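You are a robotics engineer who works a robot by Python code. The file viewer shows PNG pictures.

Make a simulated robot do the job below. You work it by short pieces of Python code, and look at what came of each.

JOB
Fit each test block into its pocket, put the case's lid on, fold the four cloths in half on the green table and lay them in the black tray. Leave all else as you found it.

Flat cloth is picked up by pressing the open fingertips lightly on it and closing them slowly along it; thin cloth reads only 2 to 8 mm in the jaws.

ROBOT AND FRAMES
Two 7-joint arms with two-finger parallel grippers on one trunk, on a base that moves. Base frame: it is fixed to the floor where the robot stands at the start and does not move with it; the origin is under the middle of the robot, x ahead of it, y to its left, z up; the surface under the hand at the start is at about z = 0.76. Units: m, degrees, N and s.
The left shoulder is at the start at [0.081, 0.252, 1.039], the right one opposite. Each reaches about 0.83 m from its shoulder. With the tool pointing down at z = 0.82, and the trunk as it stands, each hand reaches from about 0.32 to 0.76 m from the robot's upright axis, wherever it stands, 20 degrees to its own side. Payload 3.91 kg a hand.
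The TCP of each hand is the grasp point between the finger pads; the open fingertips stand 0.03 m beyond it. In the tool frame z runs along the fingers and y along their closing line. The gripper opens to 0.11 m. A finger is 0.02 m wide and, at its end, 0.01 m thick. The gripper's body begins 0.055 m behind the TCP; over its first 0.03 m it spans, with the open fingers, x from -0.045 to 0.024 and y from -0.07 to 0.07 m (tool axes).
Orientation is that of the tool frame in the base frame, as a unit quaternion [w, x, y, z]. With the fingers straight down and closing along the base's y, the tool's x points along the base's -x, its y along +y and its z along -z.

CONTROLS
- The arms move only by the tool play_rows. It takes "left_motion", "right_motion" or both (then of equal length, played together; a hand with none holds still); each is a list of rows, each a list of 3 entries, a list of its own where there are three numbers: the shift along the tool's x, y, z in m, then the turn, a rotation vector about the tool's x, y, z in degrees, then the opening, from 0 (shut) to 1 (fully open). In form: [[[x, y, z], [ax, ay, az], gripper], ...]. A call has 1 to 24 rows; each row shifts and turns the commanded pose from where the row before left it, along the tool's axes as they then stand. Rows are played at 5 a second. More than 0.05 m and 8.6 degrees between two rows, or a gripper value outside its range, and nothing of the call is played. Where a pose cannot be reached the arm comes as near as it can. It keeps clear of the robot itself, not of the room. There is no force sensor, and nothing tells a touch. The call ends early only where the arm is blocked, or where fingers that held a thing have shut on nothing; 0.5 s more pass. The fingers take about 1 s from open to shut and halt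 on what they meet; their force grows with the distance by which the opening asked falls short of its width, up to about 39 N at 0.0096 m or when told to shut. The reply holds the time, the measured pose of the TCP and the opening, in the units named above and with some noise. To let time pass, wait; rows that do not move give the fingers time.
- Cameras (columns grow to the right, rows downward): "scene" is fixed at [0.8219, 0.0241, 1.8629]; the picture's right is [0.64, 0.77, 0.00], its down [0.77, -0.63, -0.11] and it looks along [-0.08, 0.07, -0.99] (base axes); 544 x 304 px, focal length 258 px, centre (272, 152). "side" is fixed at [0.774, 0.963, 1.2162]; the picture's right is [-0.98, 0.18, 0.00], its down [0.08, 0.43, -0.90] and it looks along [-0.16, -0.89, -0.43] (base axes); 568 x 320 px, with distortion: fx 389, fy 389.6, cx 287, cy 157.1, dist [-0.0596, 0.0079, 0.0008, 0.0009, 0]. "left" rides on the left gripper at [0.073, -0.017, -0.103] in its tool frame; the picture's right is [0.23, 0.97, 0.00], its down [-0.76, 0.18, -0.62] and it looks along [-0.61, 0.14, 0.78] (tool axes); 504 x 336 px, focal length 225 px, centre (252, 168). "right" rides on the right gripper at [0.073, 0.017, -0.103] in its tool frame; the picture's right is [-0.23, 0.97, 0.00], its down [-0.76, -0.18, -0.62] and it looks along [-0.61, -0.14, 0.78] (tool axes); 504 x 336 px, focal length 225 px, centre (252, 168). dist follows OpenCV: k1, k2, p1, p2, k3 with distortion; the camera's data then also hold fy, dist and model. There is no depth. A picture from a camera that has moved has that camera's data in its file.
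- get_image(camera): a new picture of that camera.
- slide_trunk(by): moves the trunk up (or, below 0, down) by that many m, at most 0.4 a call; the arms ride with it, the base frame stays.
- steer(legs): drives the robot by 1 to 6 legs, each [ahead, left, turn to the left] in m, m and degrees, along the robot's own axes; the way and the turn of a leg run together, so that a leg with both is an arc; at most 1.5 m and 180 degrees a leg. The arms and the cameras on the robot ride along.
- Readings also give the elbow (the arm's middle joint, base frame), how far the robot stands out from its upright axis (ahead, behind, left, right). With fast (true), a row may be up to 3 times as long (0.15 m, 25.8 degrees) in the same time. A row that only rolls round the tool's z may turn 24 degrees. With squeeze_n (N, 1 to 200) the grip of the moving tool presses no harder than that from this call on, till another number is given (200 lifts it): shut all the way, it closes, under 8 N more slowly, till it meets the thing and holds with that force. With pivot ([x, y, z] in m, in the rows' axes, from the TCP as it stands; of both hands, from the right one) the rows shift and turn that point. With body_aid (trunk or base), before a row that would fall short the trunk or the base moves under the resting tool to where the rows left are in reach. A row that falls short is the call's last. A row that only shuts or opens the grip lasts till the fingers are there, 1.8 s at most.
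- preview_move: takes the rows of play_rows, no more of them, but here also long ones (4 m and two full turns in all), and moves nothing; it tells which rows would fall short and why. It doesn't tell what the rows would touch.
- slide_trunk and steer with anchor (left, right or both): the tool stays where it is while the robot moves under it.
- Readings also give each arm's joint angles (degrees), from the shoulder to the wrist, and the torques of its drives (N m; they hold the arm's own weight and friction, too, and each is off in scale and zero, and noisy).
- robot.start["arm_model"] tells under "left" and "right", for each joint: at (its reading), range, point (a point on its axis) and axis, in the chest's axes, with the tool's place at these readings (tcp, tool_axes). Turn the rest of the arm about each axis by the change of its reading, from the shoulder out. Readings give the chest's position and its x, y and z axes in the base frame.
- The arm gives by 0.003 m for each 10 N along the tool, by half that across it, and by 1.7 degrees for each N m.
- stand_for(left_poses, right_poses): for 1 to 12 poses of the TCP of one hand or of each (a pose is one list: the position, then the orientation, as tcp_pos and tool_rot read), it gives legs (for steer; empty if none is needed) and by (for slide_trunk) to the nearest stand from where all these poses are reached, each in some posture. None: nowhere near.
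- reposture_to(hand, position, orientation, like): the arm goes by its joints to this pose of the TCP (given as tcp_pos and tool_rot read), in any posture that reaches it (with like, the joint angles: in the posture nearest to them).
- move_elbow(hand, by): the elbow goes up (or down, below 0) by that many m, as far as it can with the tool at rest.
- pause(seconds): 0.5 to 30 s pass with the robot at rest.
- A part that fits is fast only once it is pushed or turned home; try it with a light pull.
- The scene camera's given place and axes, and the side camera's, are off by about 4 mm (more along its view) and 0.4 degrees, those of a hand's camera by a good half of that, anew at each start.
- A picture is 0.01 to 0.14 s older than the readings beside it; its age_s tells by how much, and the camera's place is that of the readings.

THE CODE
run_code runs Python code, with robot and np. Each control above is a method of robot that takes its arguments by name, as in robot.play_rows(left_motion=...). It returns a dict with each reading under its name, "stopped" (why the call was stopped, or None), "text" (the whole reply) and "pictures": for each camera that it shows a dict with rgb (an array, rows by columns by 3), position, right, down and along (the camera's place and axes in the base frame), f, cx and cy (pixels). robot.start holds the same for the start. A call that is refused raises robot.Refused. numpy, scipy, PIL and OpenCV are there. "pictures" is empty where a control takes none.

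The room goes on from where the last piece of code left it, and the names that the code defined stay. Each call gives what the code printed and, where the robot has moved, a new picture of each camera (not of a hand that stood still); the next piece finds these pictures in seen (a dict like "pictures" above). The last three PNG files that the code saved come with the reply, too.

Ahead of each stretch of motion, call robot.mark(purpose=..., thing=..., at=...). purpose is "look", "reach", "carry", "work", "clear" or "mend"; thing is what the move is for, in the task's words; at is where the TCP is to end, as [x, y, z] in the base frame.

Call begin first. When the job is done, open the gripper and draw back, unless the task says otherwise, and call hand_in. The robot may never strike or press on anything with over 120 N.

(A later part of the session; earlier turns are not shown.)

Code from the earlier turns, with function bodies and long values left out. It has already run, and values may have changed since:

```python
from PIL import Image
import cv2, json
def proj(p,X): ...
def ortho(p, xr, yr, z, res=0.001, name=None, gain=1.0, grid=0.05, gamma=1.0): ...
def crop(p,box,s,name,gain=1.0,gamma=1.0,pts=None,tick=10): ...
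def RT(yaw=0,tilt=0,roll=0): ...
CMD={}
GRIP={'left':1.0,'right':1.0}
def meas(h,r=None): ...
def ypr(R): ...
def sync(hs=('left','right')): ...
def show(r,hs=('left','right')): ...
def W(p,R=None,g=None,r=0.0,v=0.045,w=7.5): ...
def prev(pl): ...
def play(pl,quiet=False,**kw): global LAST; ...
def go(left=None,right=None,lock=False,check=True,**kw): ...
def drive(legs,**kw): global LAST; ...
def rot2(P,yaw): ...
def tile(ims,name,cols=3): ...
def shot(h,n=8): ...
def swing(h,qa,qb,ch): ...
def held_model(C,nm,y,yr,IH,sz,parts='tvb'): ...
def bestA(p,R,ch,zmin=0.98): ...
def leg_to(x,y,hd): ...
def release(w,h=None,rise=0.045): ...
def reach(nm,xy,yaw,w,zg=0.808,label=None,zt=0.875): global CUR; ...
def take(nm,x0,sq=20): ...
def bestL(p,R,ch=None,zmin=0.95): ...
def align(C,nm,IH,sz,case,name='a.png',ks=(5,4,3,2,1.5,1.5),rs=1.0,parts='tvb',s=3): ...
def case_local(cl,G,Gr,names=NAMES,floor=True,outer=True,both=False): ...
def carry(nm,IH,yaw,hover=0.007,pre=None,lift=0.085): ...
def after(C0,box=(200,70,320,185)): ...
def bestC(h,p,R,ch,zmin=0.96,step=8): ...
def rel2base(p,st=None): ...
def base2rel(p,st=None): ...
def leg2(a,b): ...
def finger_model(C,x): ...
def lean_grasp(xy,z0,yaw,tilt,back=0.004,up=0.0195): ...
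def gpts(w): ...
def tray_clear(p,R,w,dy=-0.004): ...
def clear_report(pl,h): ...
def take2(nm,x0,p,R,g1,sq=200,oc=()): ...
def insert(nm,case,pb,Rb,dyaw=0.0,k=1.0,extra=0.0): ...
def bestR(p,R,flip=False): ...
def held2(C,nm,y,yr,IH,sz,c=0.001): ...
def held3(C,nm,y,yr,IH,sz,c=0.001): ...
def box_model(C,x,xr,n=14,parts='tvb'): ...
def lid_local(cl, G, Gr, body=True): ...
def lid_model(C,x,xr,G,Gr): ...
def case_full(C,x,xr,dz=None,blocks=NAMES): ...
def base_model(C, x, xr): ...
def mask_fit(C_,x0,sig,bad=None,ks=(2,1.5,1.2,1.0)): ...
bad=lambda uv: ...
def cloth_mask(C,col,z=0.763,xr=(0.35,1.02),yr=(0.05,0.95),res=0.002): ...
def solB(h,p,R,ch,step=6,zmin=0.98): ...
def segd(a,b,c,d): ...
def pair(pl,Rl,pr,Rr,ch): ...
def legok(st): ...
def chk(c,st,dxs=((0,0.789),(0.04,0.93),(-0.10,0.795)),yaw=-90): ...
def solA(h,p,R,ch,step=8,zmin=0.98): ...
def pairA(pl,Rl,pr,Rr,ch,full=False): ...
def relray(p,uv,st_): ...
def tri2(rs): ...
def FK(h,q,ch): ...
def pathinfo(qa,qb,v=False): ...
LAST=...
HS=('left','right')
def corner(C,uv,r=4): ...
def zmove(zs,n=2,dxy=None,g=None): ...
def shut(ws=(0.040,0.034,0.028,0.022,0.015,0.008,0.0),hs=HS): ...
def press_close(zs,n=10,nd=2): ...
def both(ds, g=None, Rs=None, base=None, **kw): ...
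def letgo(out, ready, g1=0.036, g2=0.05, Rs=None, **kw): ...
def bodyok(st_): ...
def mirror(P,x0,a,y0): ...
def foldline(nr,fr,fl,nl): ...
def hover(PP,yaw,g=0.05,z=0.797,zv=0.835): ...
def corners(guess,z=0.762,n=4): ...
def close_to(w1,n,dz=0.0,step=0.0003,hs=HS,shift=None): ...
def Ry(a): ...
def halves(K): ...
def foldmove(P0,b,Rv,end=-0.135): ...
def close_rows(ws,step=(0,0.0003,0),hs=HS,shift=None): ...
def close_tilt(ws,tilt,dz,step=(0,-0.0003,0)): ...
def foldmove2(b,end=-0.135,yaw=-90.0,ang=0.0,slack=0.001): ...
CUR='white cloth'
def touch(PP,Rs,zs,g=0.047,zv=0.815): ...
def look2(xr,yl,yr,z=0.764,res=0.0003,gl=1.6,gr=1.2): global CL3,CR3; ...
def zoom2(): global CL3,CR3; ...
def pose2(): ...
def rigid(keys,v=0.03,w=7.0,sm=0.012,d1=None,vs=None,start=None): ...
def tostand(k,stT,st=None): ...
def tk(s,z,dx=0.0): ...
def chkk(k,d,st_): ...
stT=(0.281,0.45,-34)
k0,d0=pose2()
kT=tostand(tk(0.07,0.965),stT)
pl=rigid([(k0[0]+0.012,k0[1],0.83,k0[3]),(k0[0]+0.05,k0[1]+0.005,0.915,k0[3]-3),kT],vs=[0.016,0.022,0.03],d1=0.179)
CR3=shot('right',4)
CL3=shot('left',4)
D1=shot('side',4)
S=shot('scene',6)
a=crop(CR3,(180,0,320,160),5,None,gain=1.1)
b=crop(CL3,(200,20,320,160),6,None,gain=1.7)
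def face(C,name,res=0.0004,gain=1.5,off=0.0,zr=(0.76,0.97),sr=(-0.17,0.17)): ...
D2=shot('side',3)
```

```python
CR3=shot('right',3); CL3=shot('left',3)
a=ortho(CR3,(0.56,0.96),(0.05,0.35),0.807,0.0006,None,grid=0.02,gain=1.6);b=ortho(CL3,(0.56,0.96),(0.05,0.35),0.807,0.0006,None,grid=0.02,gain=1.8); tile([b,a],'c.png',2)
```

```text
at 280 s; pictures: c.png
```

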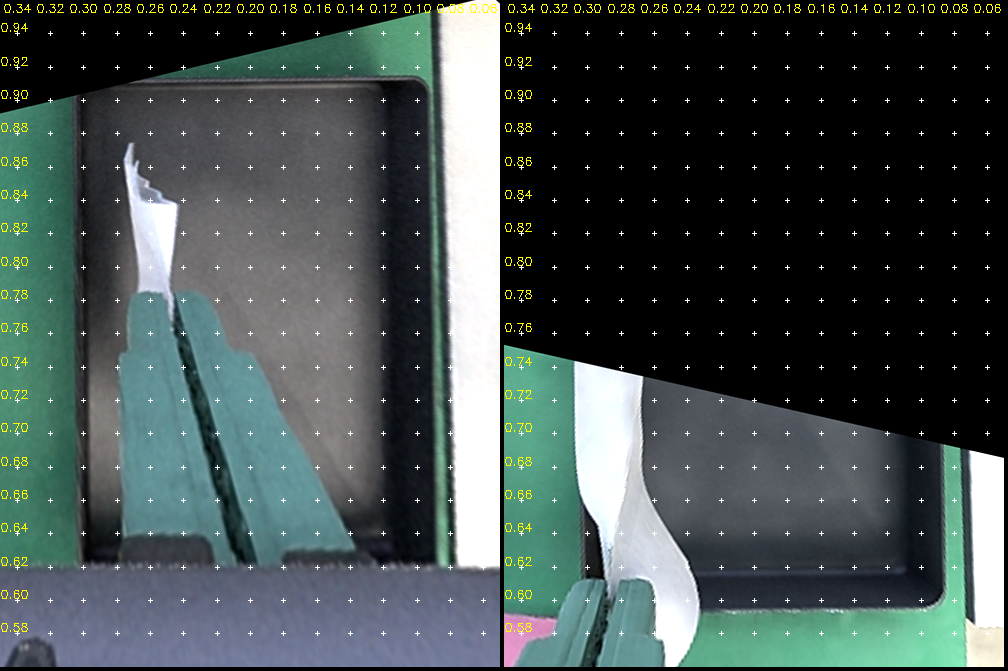

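```python
TC=np.array([0.755,0.197]); TYAW=1.0
sync(); 
for h in HS: CMD[h]=(CMD[h][0],RT(ypr(CMD[h][1])[0]))
print(pose2())
pl=rigid([tk(0.078,0.938),tk(0.05,0.921),tk(-0.045,0.812),tk(-0.06,0.801)],vs=[0.016,0.016,0.02,0.012],d1=0.179)
print(prev(pl),len(pl['left']))
robot.mark(purpose='carry',thing=CUR,at=pl['right'][-1][0].tolist())
r=play(pl)
```

```text
(array([  0.7541,   0.268 ,   0.9652, -88.0207]), np.float64(0.17950710292353336))
every row is in reach 15
rows 15
t 287.6 stopped None base [0.2772, 0.4488, -33.9] chest [0.3329, 0.4142, 1.0507]
  left [0.8444 0.1372 0.8017] [179.7  -0.    0.3] open 0.0016 q [116.5, 6.7, -85.2, 54.2, 82.0, -88.8, -99.2] tau [21.5, -0.35, 6.09, 1.28, -0.1, -0.03, -0.09] el [0.7679, 0.437, 1.001]
     meas-cmd mm [-1.1 -1.4  0.7] deg [-0.3  0.   0.2]
  right [0.6671 0.1359 0.8018] [179.5  -0.3  -0. ] open 0.0022 q [120.3, 20.2, -94.0, 97.9, -94.0, 85.1, 44.6] tau [18.66, -0.11, 4.73, -0.3, -0.1, -0.03, 0.05] el [0.426, -0.0558, 1.019]
     meas-cmd mm [0.5 0.5 0.8] deg [-0.  -0.3  0.1]
at 288 s; pictures: scene, right, left, side
```

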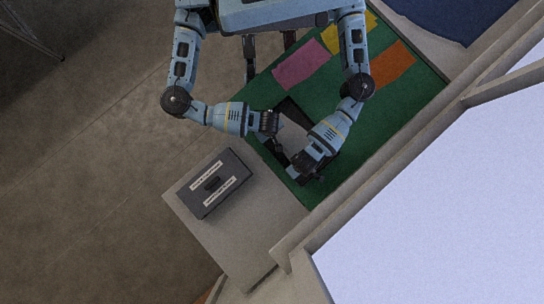

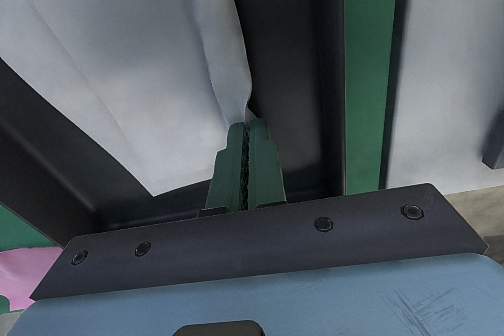

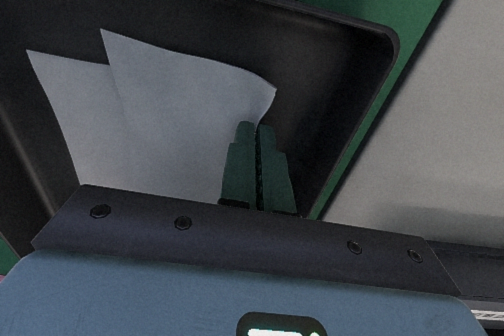

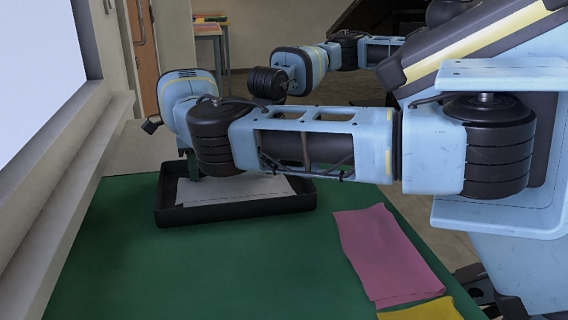

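```python
def looktray(z=0.768,gl=1.9,gr=1.4,n=4,gam=1.0):
    global CR3,CL3
    CR3=shot('right',n); CL3=shot('left',n)
    b=ortho(CL3,(0.75,0.93),(0.08,0.32),z,0.0003,None,grid=0.02,gain=gl,gamma=gam); a=ortho(CR3,(0.58,0.75),(0.08,0.32),z,0.0003,None,grid=0.02,gain=gr,gamma=gam)
    Image.fromarray(np.vstack([b,a])).save('c.png')
looktray()
```

```text
at 288 s; pictures: c.png
```

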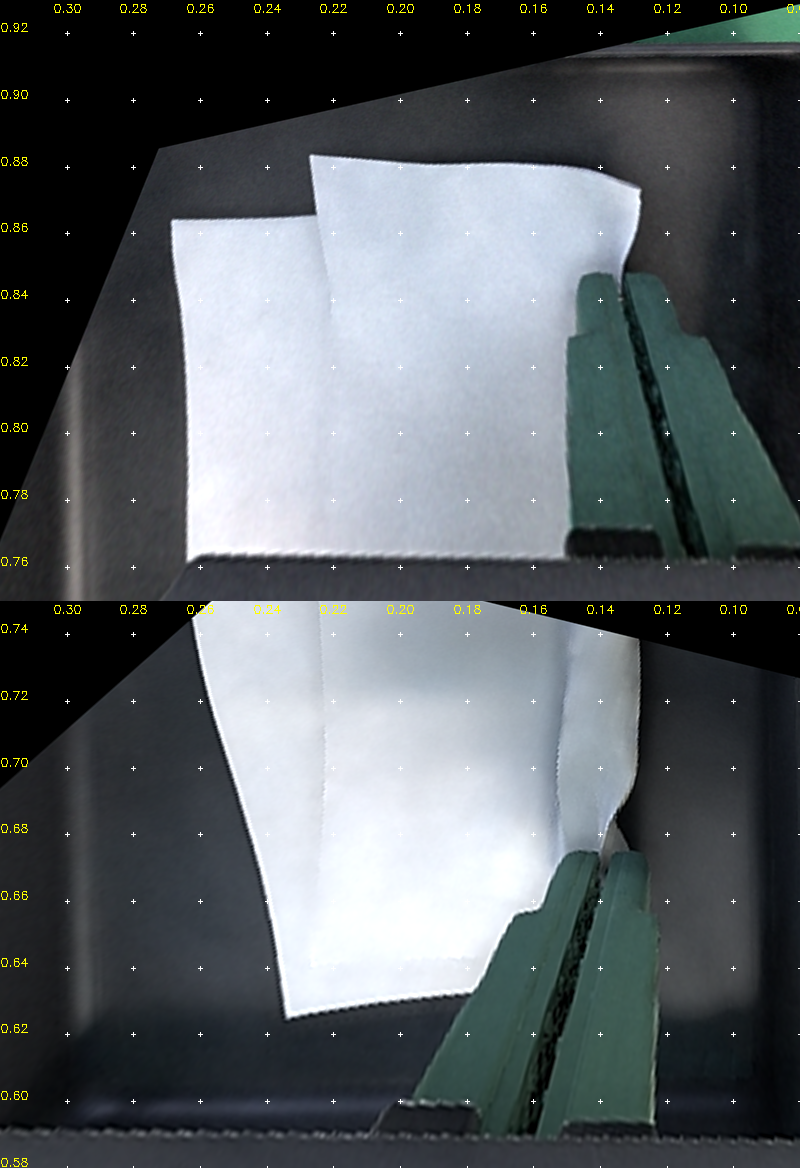

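```python
robot.mark(purpose='mend',thing=CUR,at=[0.852,0.192,0.794])
p,R=CMD['left']; g=0.028/0.11
pts=[(p+[0,-0.001,0],0.016/0.11),(p+[0,-0.004,0.001],g),(p+[0,-0.006,0.012],g),(np.array([0.847,0.142,0.826]),g),(np.array([0.850,0.168,0.826]),g),(np.array([0.852,0.189,0.815]),g),(np.array([0.852,0.192,0.803]),g),(np.array([0.852,0.192,0.798]),g),(np.array([0.852,0.192,0.7935]),g)]
pl={'left':[(a,R,b) for a,b in pts]}; print(prev(pl))
r=play(pl); looktray(n=2)
```

```text
every row is in reach
rows 9
t 290.2 stopped None base [0.2772, 0.4487, -33.9] chest [0.3327, 0.4145, 1.0516]
  left [0.851  0.1907 0.7943] [179.2  -0.    0.3] open 0.0276 q [115.1, 17.7, -85.8, 69.2, 82.0, -88.4, -95.6] tau [21.08, -0.51, 6.97, 0.8, -0.08, -0.02, -0.07] el [0.7961, 0.495, 0.995]
     meas-cmd mm [-1.  -1.3  0.8] deg [-0.3  0.  -0.3]
at 290 s; pictures: scene, left, side, c.png
```

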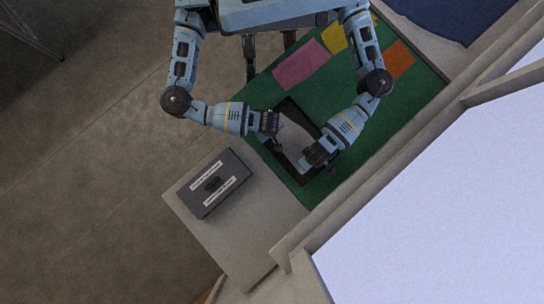

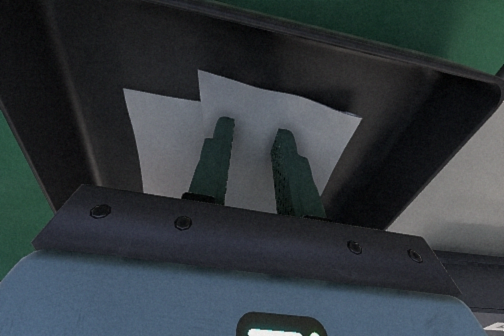

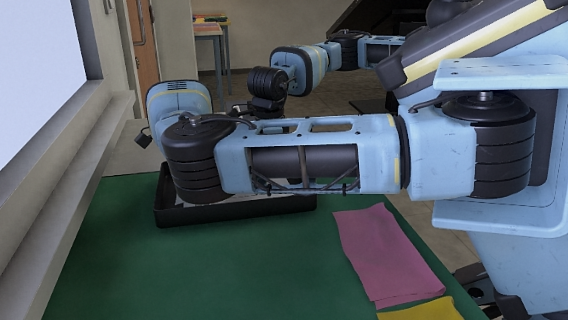

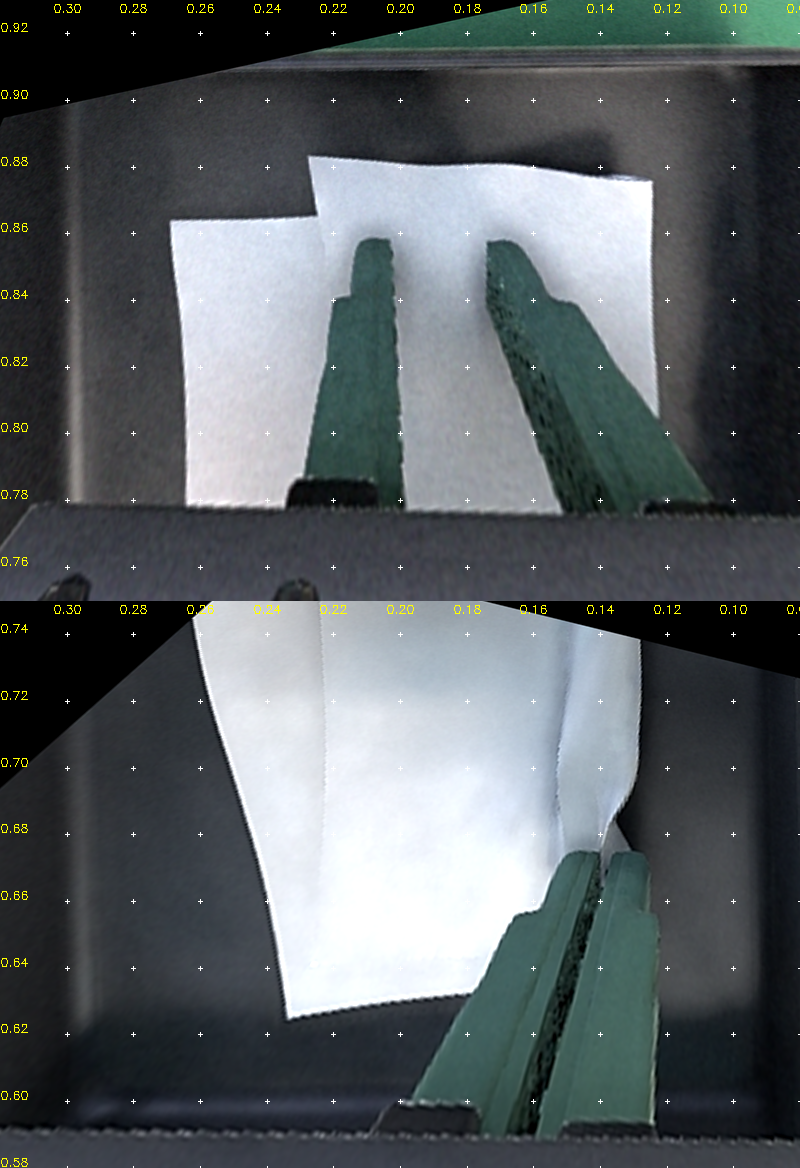

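```python
p,R=CMD['left']
def arc(p,R,angs,c,z):
    return [(np.r_[np.array(c)+rot2(p[:2]-c,a),z],RT(ypr(R)[0]+a),GRIP['left']) for a in angs]
PIV=np.array([0.667,0.137])
r=play({'left':arc(p,R,[0.1,0.8,2.0,3.5],PIV,0.7915)}); looktray(n=2)
```

```text
rows 4
t 291.5 stopped None base [0.2772, 0.4487, -33.9] chest [0.3324, 0.4144, 1.0516]
  left [0.8482 0.2012 0.7933] [-177.3    0.1    0.2] open 0.0276 q [114.6, 19.8, -85.5, 72.5, 81.8, -88.7, -91.0] tau [18.82, -0.15, 5.74, 0.42, 0.14, -0.13, -0.06] el [0.8001, 0.5072, 0.9929]
     meas-cmd mm [-0.1 -2.   1.8] deg [-0.2  0.1 -0.2]
at 291 s; pictures: scene, left, side, c.png
```

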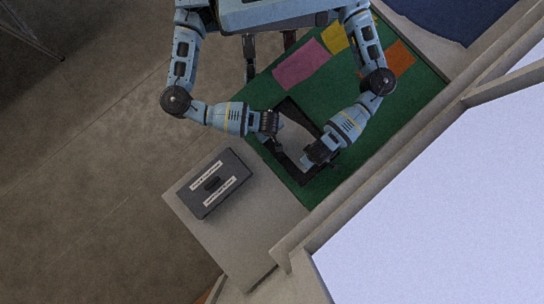

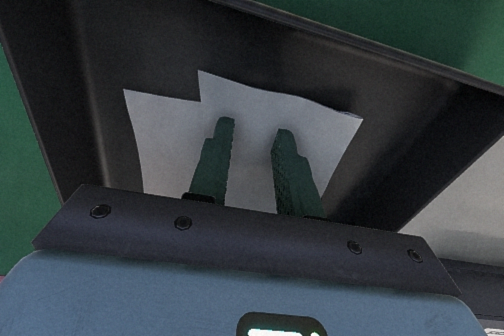

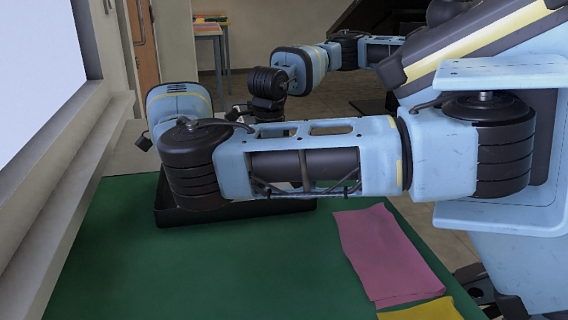

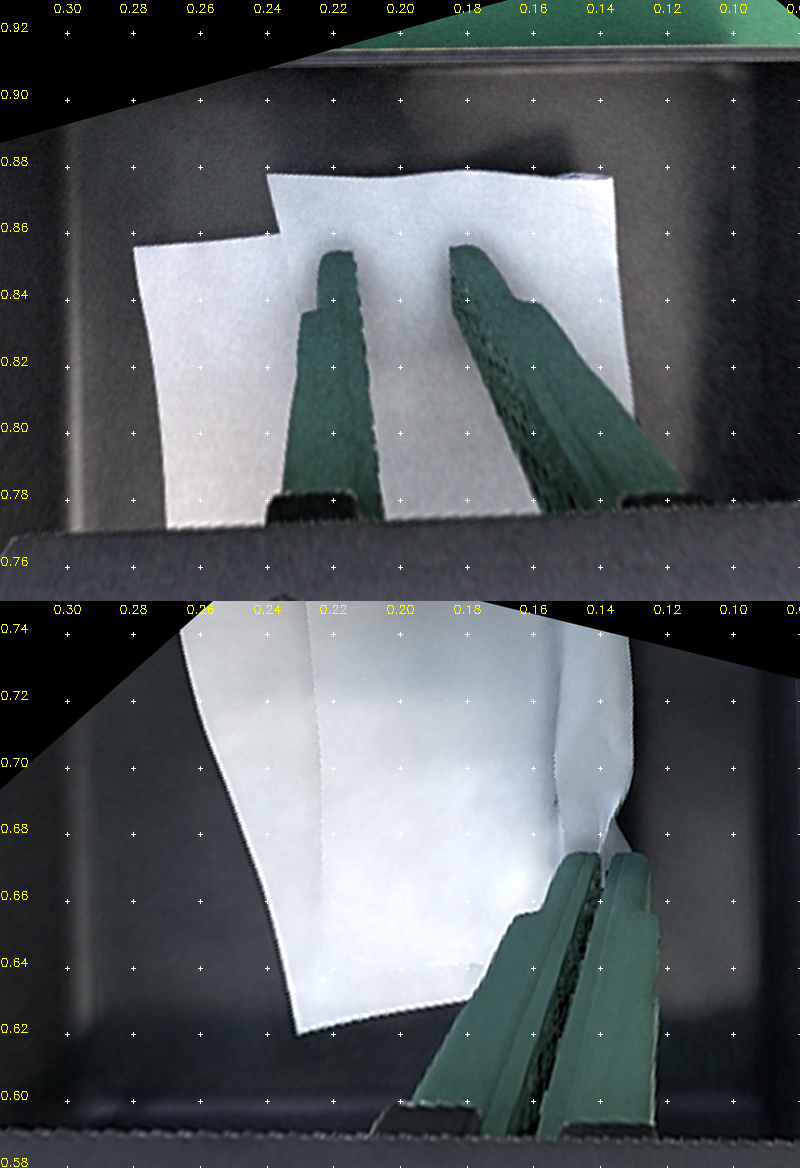

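```python
robot.mark(purpose='mend',thing=CUR,at=[0.875,0.219,0.789])
p,R=CMD['left']; g=0.028/0.11; R2=RT(-179)
pl={'left':[(np.array([0.850,0.204,0.803]),R,g),(np.array([0.866,0.214,0.806]),R2,g),(np.array([0.876,0.221,0.801]),R2,g),(np.array([0.876,0.221,0.794]),R2,g),(np.array([0.876,0.221,0.7895]),R2,g)]}
print(prev(pl)); r=play(pl); looktray(n=2)
```

```text
every row is in reach
rows 5
t 292.7 stopped None base [0.2772, 0.4487, -33.9] chest [0.3322, 0.4148, 1.0517]
  left [0.8754 0.2201 0.7929] [-179.2    0.     0.5] open 0.0276 q [114.3, 22.5, -84.6, 71.1, 81.4, -88.5, -97.1] tau [17.32, -0.62, 5.75, 0.98, -0.14, 0.04, -0.14] el [0.8039, 0.5219, 0.992]
     meas-cmd mm [-0.6 -0.9  3.4] deg [-0.5 -0.  -0.2]
at 293 s; pictures: scene, left, side, c.png
```

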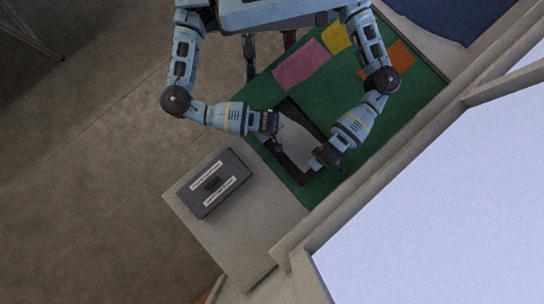

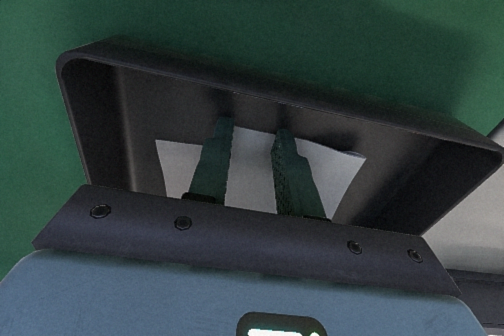

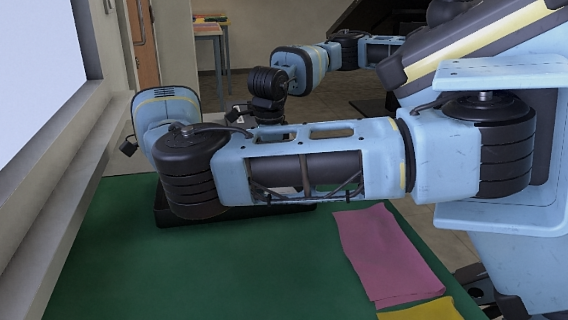

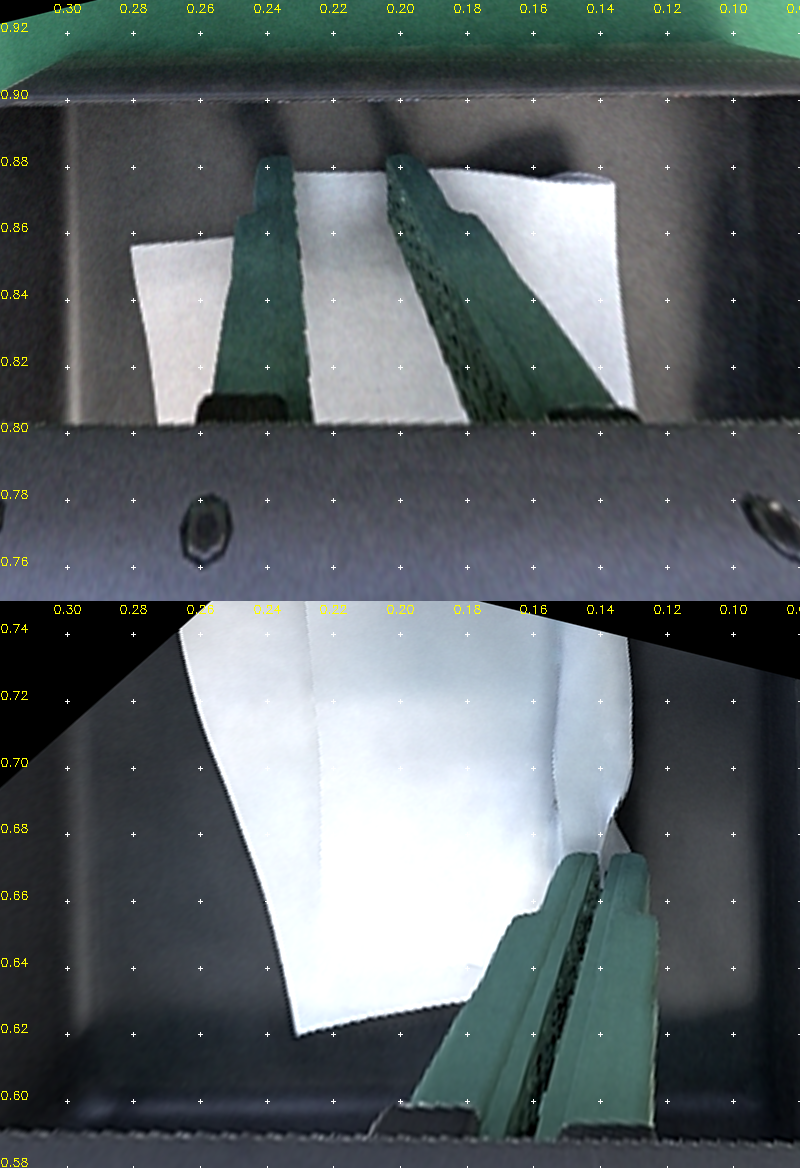

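```python
r=close_rows([0.0235,0.019,0.0145,0.007,0.0],hs=('left',),step=(0,0.0005,0)); looktray(n=2)
crop(CL3,(130,70,400,220),5,'a.png',gain=1.8,tick=0)
```

```text
rows 5
t 304.1 stopped None base [0.2772, 0.4487, -33.9] chest [0.3323, 0.4146, 1.0516]
  left [0.8755 0.222  0.7929] [-179.2    0.3    0.5] open 0.0 q [114.2, 22.8, -84.4, 71.4, 81.6, -88.6, -97.2] tau [17.76, 0.31, 5.39, 0.64, -0.13, -0.17, -0.05] el [0.805, 0.5239, 0.9919]
     meas-cmd mm [-0.5 -1.5  3.4] deg [-0.5  0.3 -0.2]
at 304 s; pictures: scene, left, side, c.png, a.png
```

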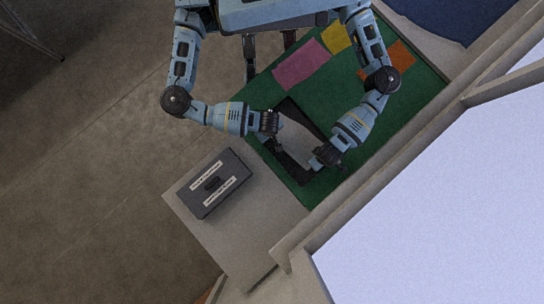

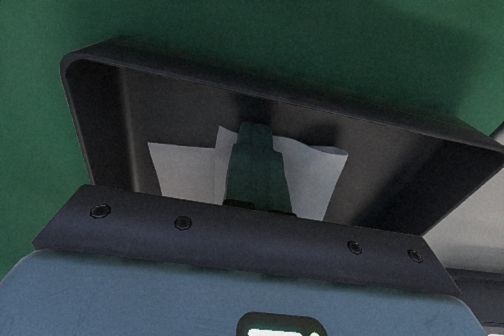

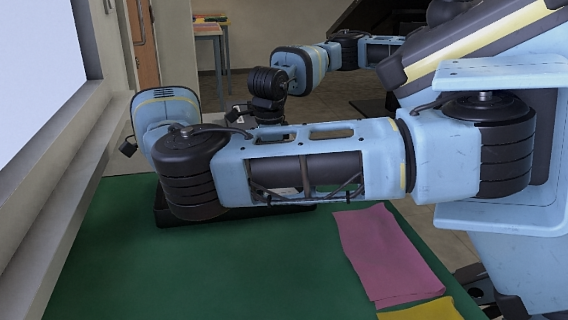

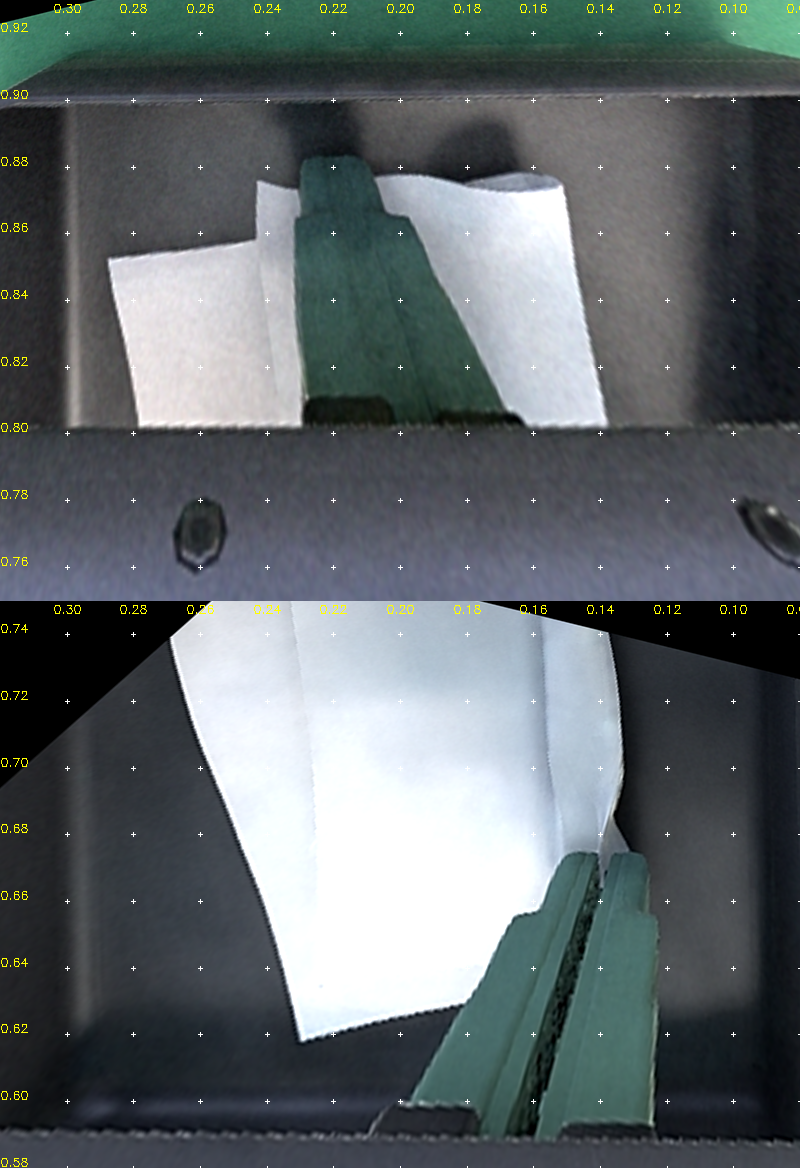

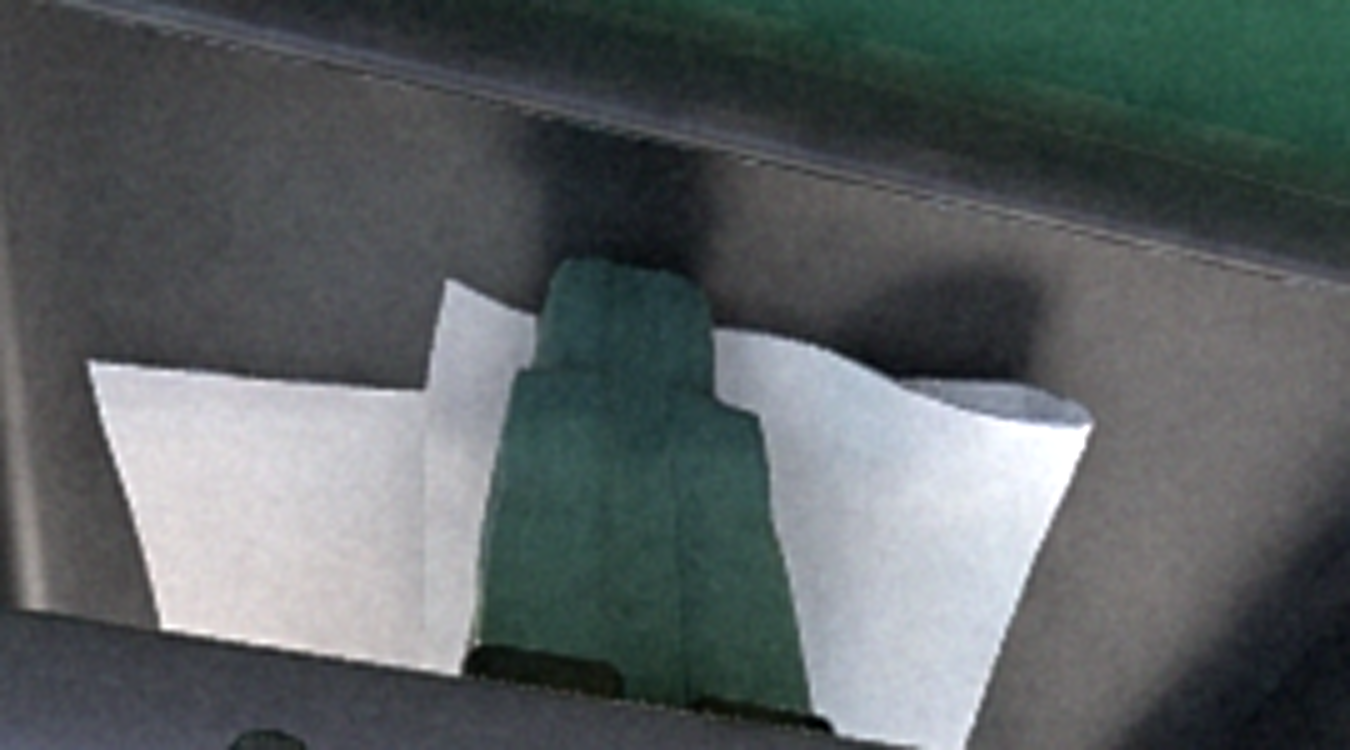

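```python
robot.mark(purpose='mend',thing=CUR,at=[0.693,0.249,0.7905])
p,R=CMD['right']; g=0.024/0.11
pts=[(p+[0,-0.001,0],0.014/0.11),(p+[0,-0.005,0.0],g),(p+[0,-0.010,0.003],g),(p+[0,-0.012,0.016],g),(np.array([0.670,0.135,0.832]),g),(np.array([0.678,0.175,0.836]),0.016/0.11),(np.array([0.687,0.218,0.830]),0.0),(np.array([0.693,0.245,0.817]),0.0),(np.array([0.693,0.249,0.804]),0.0)]
pl={'right':[(a,R,b) for a,b in pts]}; print(prev(pl))
r=play(pl); looktray(n=2)
```

```text
every row is in reach
rows 9
t 306.6 stopped None base [0.2772, 0.4487, -33.9] chest [0.3323, 0.4146, 1.0517]
  right [0.6933 0.2495 0.8043] [179.4  -0.5   0.1] open 0.0 q [120.3, 3.4, -94.4, 91.2, -93.7, 85.3, 54.8] tau [19.24, -0.08, 5.06, -0.1, -0.15, -0.12, -0.1] el [0.489, 0.019, 1.0199]
     meas-cmd mm [0.3 0.5 0.3] deg [-0.1 -0.5 -0.1]
at 307 s; pictures: scene, right, side, c.png
```

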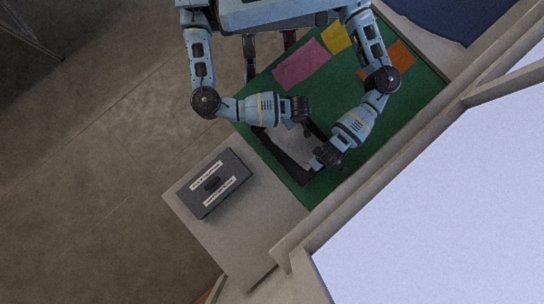

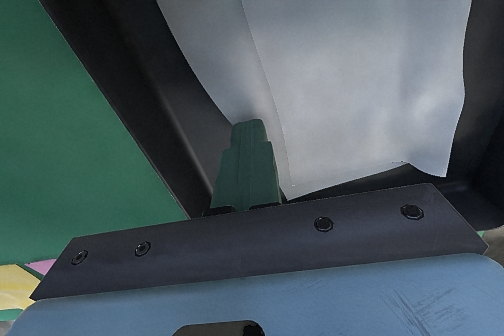

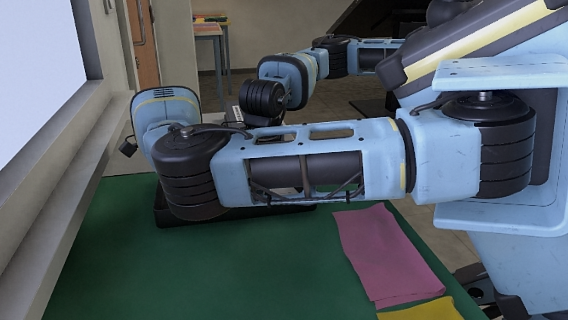

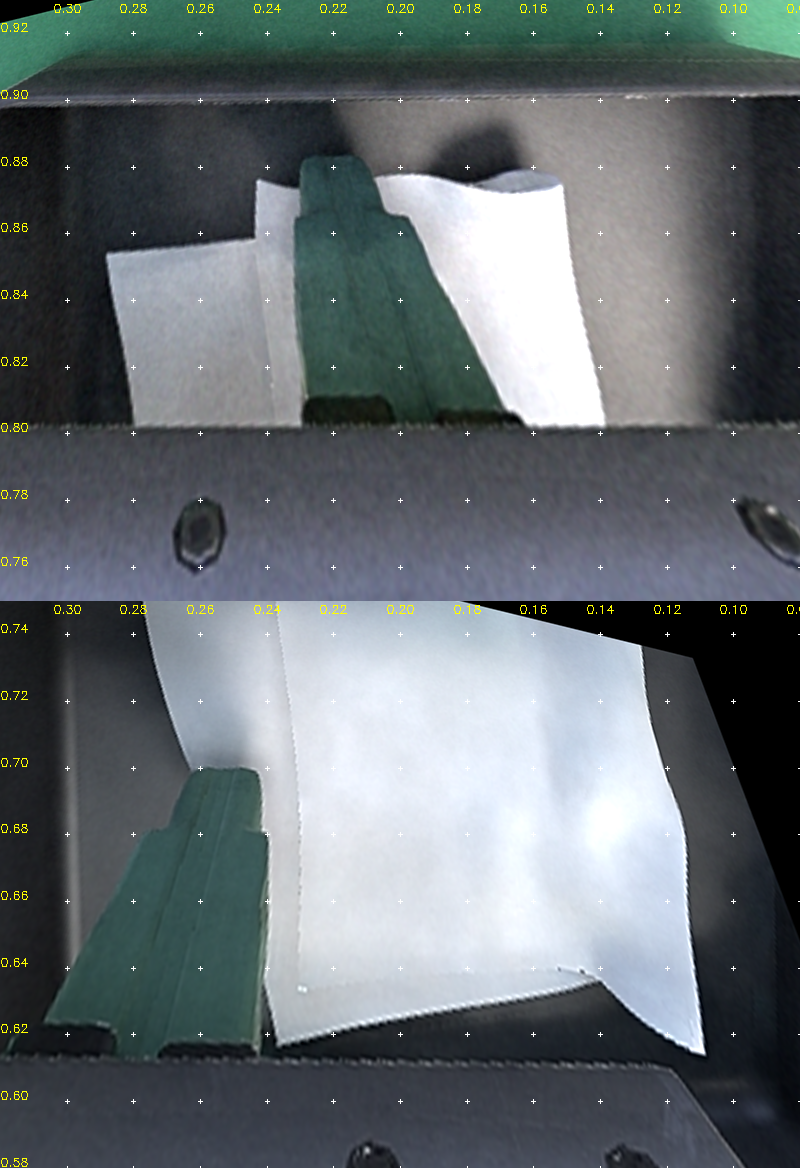

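```python
p,R=CMD['right']
r=play({'right':[(np.array([0.694,0.253,0.797]),R,0.0),(np.array([0.694,0.253,0.7905]),R,0.0)]})
robot.mark(purpose='mend',thing=CUR,at=[0.862,0.264,0.79])
p,R=CMD['left']; p=p.copy(); p[2]=0.7908
r=play({'left':[(p+np.array([-0.005,0.020,0])*s,RT(ypr(R)[0]+2.5*s),0.0) for s in(0.15,0.45,0.8,1.0)]}); looktray(n=2)
```

```text
rows 2
t 307.4 stopped None base [0.2772, 0.4487, -33.9] chest [0.332, 0.4146, 1.0519]
  right [0.6938 0.2537 0.7941] [179.4  -0.6  -0. ] open 0.0 q [119.3, 2.8, -95.1, 90.7, -94.7, 84.4, 55.0] tau [16.17, -1.3, 3.71, -0.99, -0.19, -0.01, -0.17] el [0.49, 0.0219, 1.0139]
     meas-cmd mm [-0.2  0.7  3.6] deg [-0.  -0.6 -0.1]
rows 4
t 308.5 stopped None base [0.2772, 0.4487, -33.9] chest [0.3323, 0.4145, 1.0515]
  left [0.8704 0.242  0.7929] [-176.7    0.4    0.6] open 0.0 q [114.4, 26.8, -85.3, 77.4, 82.3, -88.2, -92.6] tau [17.92, 0.37, 6.34, 1.03, 0.04, -0.29, -0.06] el [0.811, 0.5461, 0.9942]
     meas-cmd mm [-0.6 -1.5  2.1] deg [-0.6  0.3 -0.2]
at 309 s; pictures: scene, right, left, side, c.png
```

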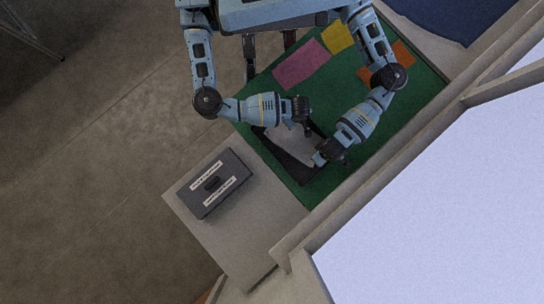

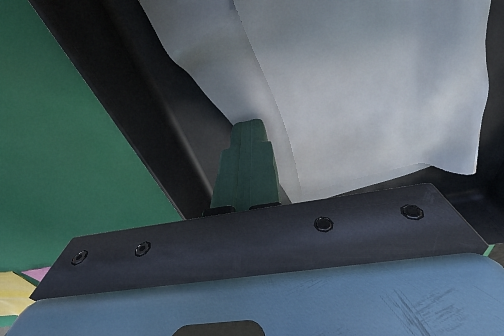

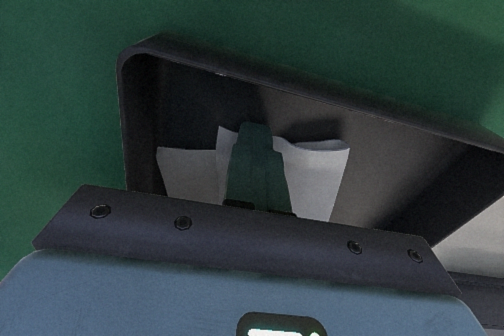

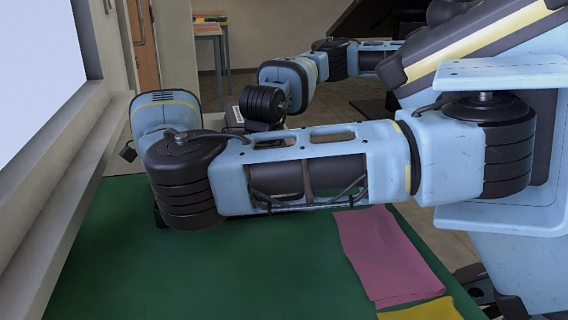

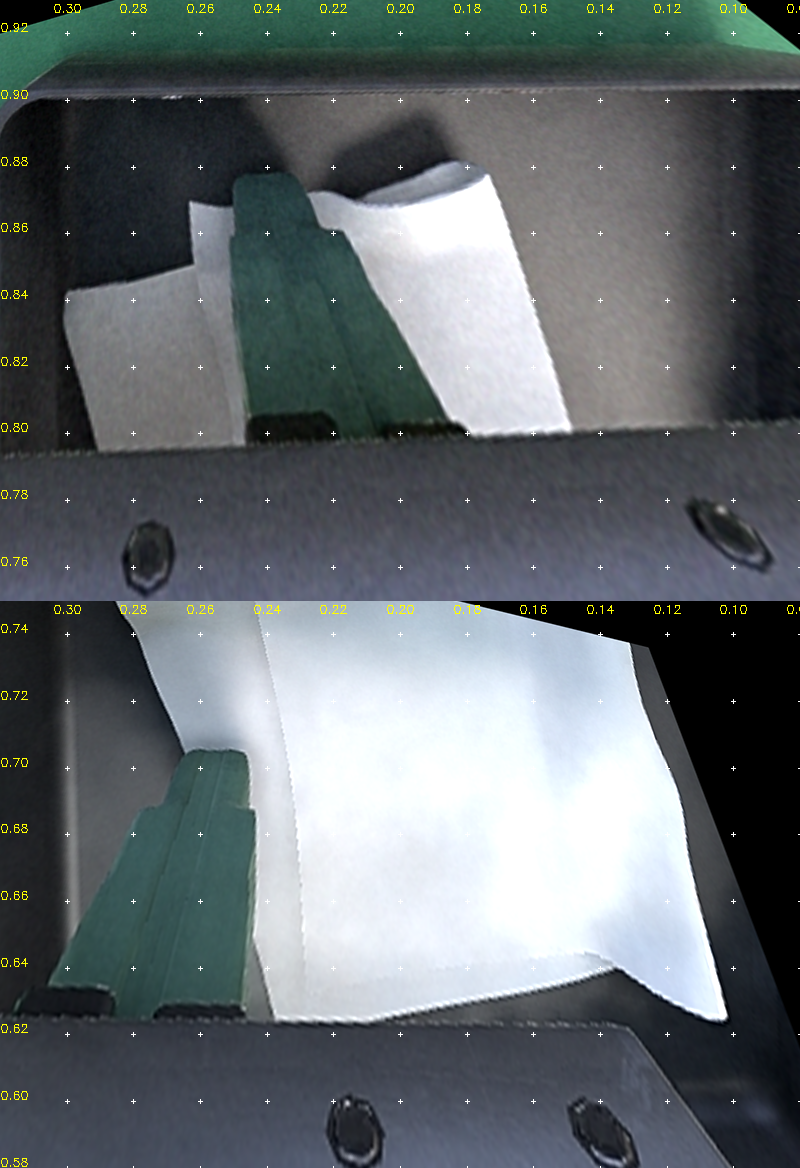

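```python
robot.mark(purpose='mend',thing=CUR,at=[0.707,0.274,0.791])
tgt={'left':np.array([0.879,0.2335,0.7908]),'right':np.array([0.707,0.274,0.7915])}
pl={h:[(CMD[h][0]+(tgt[h]-CMD[h][0])*s,RT(ypr(CMD[h][1])[0]-9.5*s),0.0) for s in(0.1,0.3,0.55,0.8,1.0)] for h in HS}
print(prev(pl)); r=play(pl)
```

```text
every row is in reach
rows 5
t 310.0 stopped None base [0.2772, 0.4488, -33.9] chest [0.3324, 0.4145, 1.0515]
  left [0.8782 0.2322 0.793 ] [173.8   0.2   0.4] open 0.0 q [114.7, 24.5, -85.4, 73.1, 82.3, -88.4, -104.0] tau [19.32, -0.48, 6.27, 0.75, -0.07, 0.09, -0.1] el [0.808, 0.533, 0.9951]
     meas-cmd mm [-0.8 -1.3  2.2] deg [-0.3  0.2 -0.2]
  right [0.7077 0.2749 0.7943] [170.   -0.4   0.1] open 0.0 q [119.0, -1.7, -94.6, 85.8, -94.5, 85.2, 64.1] tau [17.51, -2.09, 4.21, -0.04, -0.09, -0.2, -0.04] el [0.5028, 0.0449, 1.0119]
     meas-cmd mm [0.7 0.9 2.8] deg [-0.1 -0.3  0. ]
at 310 s; pictures: scene, right, left, side
```

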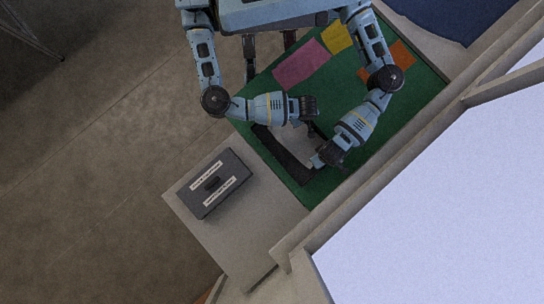

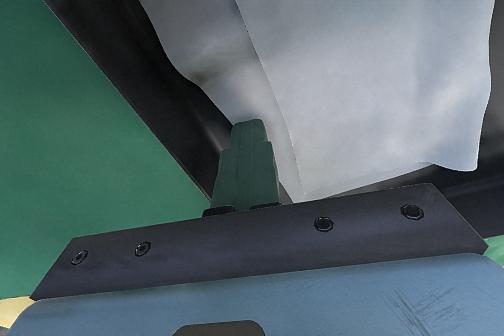

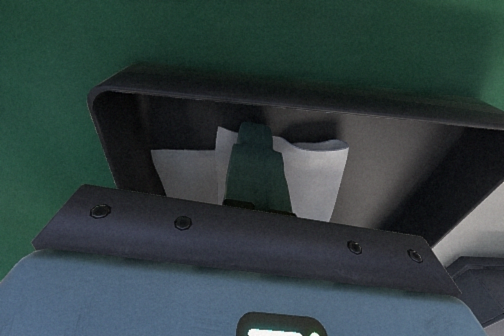

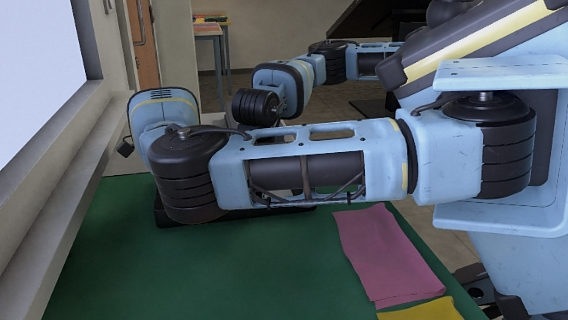

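```python
show(LAST); print({h:(CMD[h][0].round(4),ypr(CMD[h][1]).round(1),GRIP[h]) for h in HS})
looktray(n=3)
S=shot('scene',6); ortho(S,(0.56,0.96),(0.05,0.35),0.768,0.0005,'b.png',gain=1.8)
```

```text
t 310.0 stopped None base [0.2772, 0.4488, -33.9] chest [0.3324, 0.4145, 1.0515]
  left [0.8782 0.2322 0.793 ] [173.8   0.2   0.4] open 0.0 q [114.7, 24.5, -85.4, 73.1, 82.3, -88.4, -104.0] tau [19.32, -0.48, 6.27, 0.75, -0.07, 0.09, -0.1] el [0.808, 0.533, 0.9951]
     meas-cmd mm [-0.8 -1.3  2.2] deg [-0.3  0.2 -0.2]
  right [0.7077 0.2749 0.7943] [170.   -0.4   0.1] open 0.0 q [119.0, -1.7, -94.6, 85.8, -94.5, 85.2, 64.1] tau [17.51, -2.09, 4.21, -0.04, -0.09, -0.2, -0.04] el [0.5028, 0.0449, 1.0119]
     meas-cmd mm [0.7 0.9 2.8] deg [-0.1 -0.3  0. ]
{'left': (array([0.879 , 0.2335, 0.7908]), array([174.,  -0.,   0.]), 0.0), 'right': (array([0.707 , 0.274 , 0.7915]), array([170.,  -0.,   0.]), 0.0)}
at 310 s; pictures: c.png, b.png
```

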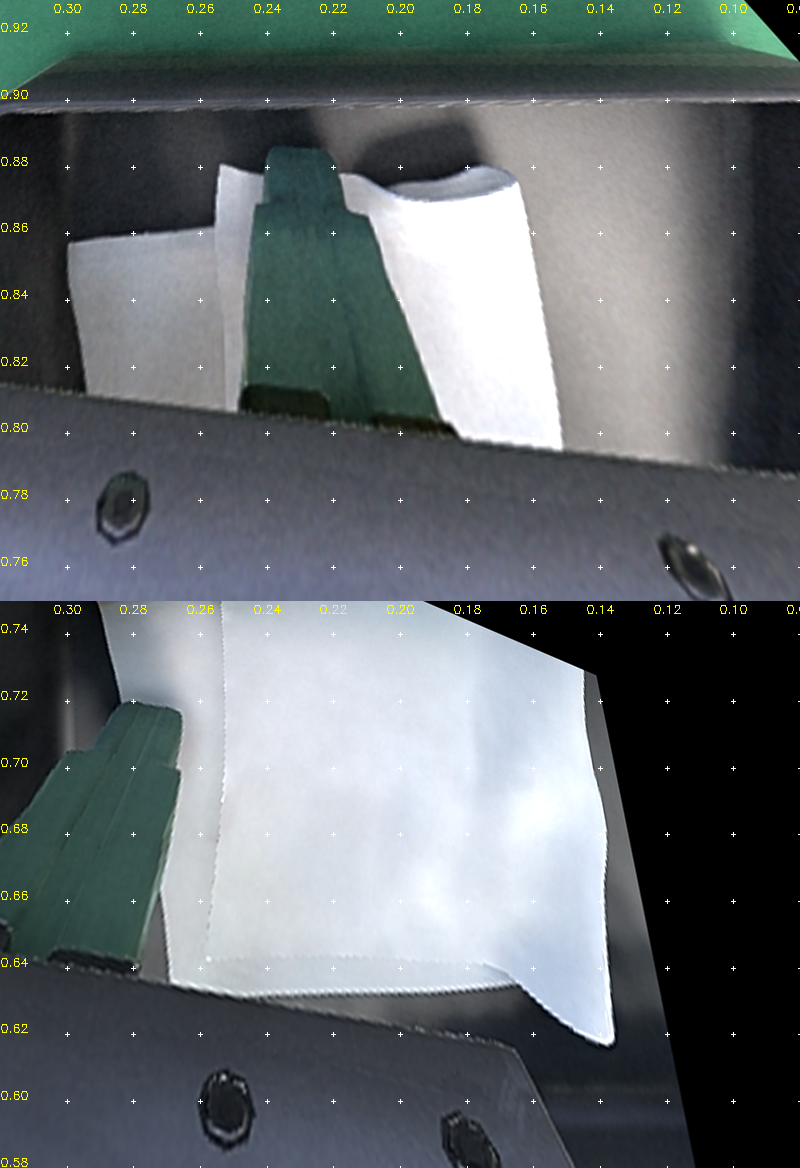

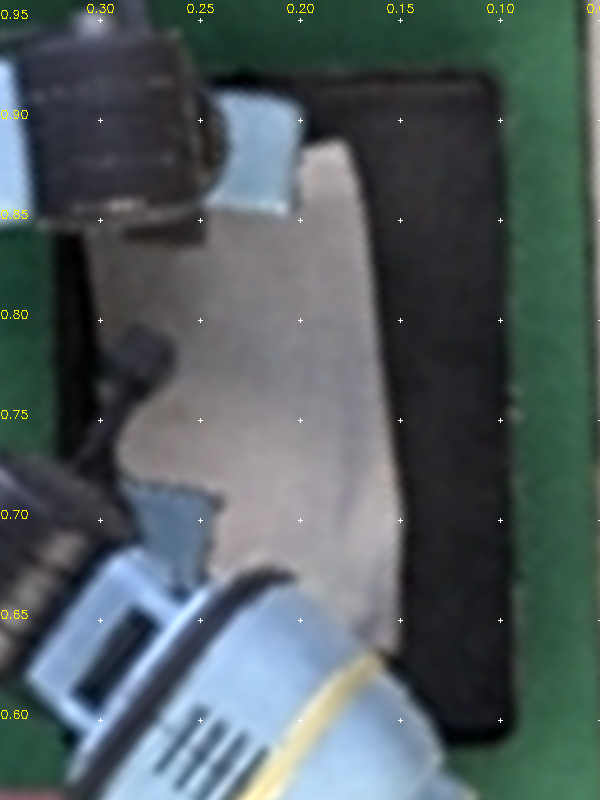

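```python
robot.mark(purpose='mend',thing=CUR,at=[0.664,0.148,0.792])
g=0.033/0.11; Rt=RT(-175)
r=go(left=[W(CMD['left'][0]+[0,0,0.022],CMD['left'][1],0.0,r=0.012,v=0.02),W([0.849,0.172,0.828],Rt,g,r=0.012,v=0.03),W([0.846,0.163,0.812],Rt,g,v=0.014)],
     right=[W(CMD['right'][0]+[0,0,0.03],CMD['right'][1],0.0,r=0.015,v=0.02),W([0.668,0.157,0.838],Rt,g,r=0.012,v=0.035),W([0.664,0.148,0.820],Rt,g,v=0.014)])
looktray(n=3)
```

```text
rows 8
t 312.0 stopped None base [0.2772, 0.4487, -33.9] chest [0.3328, 0.4143, 1.051]
  left [0.8454 0.1622 0.8131] [-175.1    0.1    0.1] open 0.0328 q [117.1, 12.2, -85.1, 62.7, 82.9, -90.1, -91.1] tau [20.78, -0.28, 7.11, 1.2, -0.02, -0.02, -0.03] el [0.7838, 0.465, 1.005]
     meas-cmd mm [-0.6 -0.8  1.1] deg [-0.1  0.1 -0.1]
  right [0.6644 0.1482 0.8204] [-175.1   -0.3    0. ] open 0.0332 q [122.3, 19.4, -93.5, 99.5, -92.1, 86.0, 41.5] tau [19.74, -0.97, 5.17, -0.68, -0.02, 0.02, 0.0] el [0.4302, -0.0529, 1.031]
     meas-cmd mm [0.4 0.2 0.4] deg [ 0.  -0.3 -0.1]
at 312 s; pictures: scene, right, left, side, c.png
```

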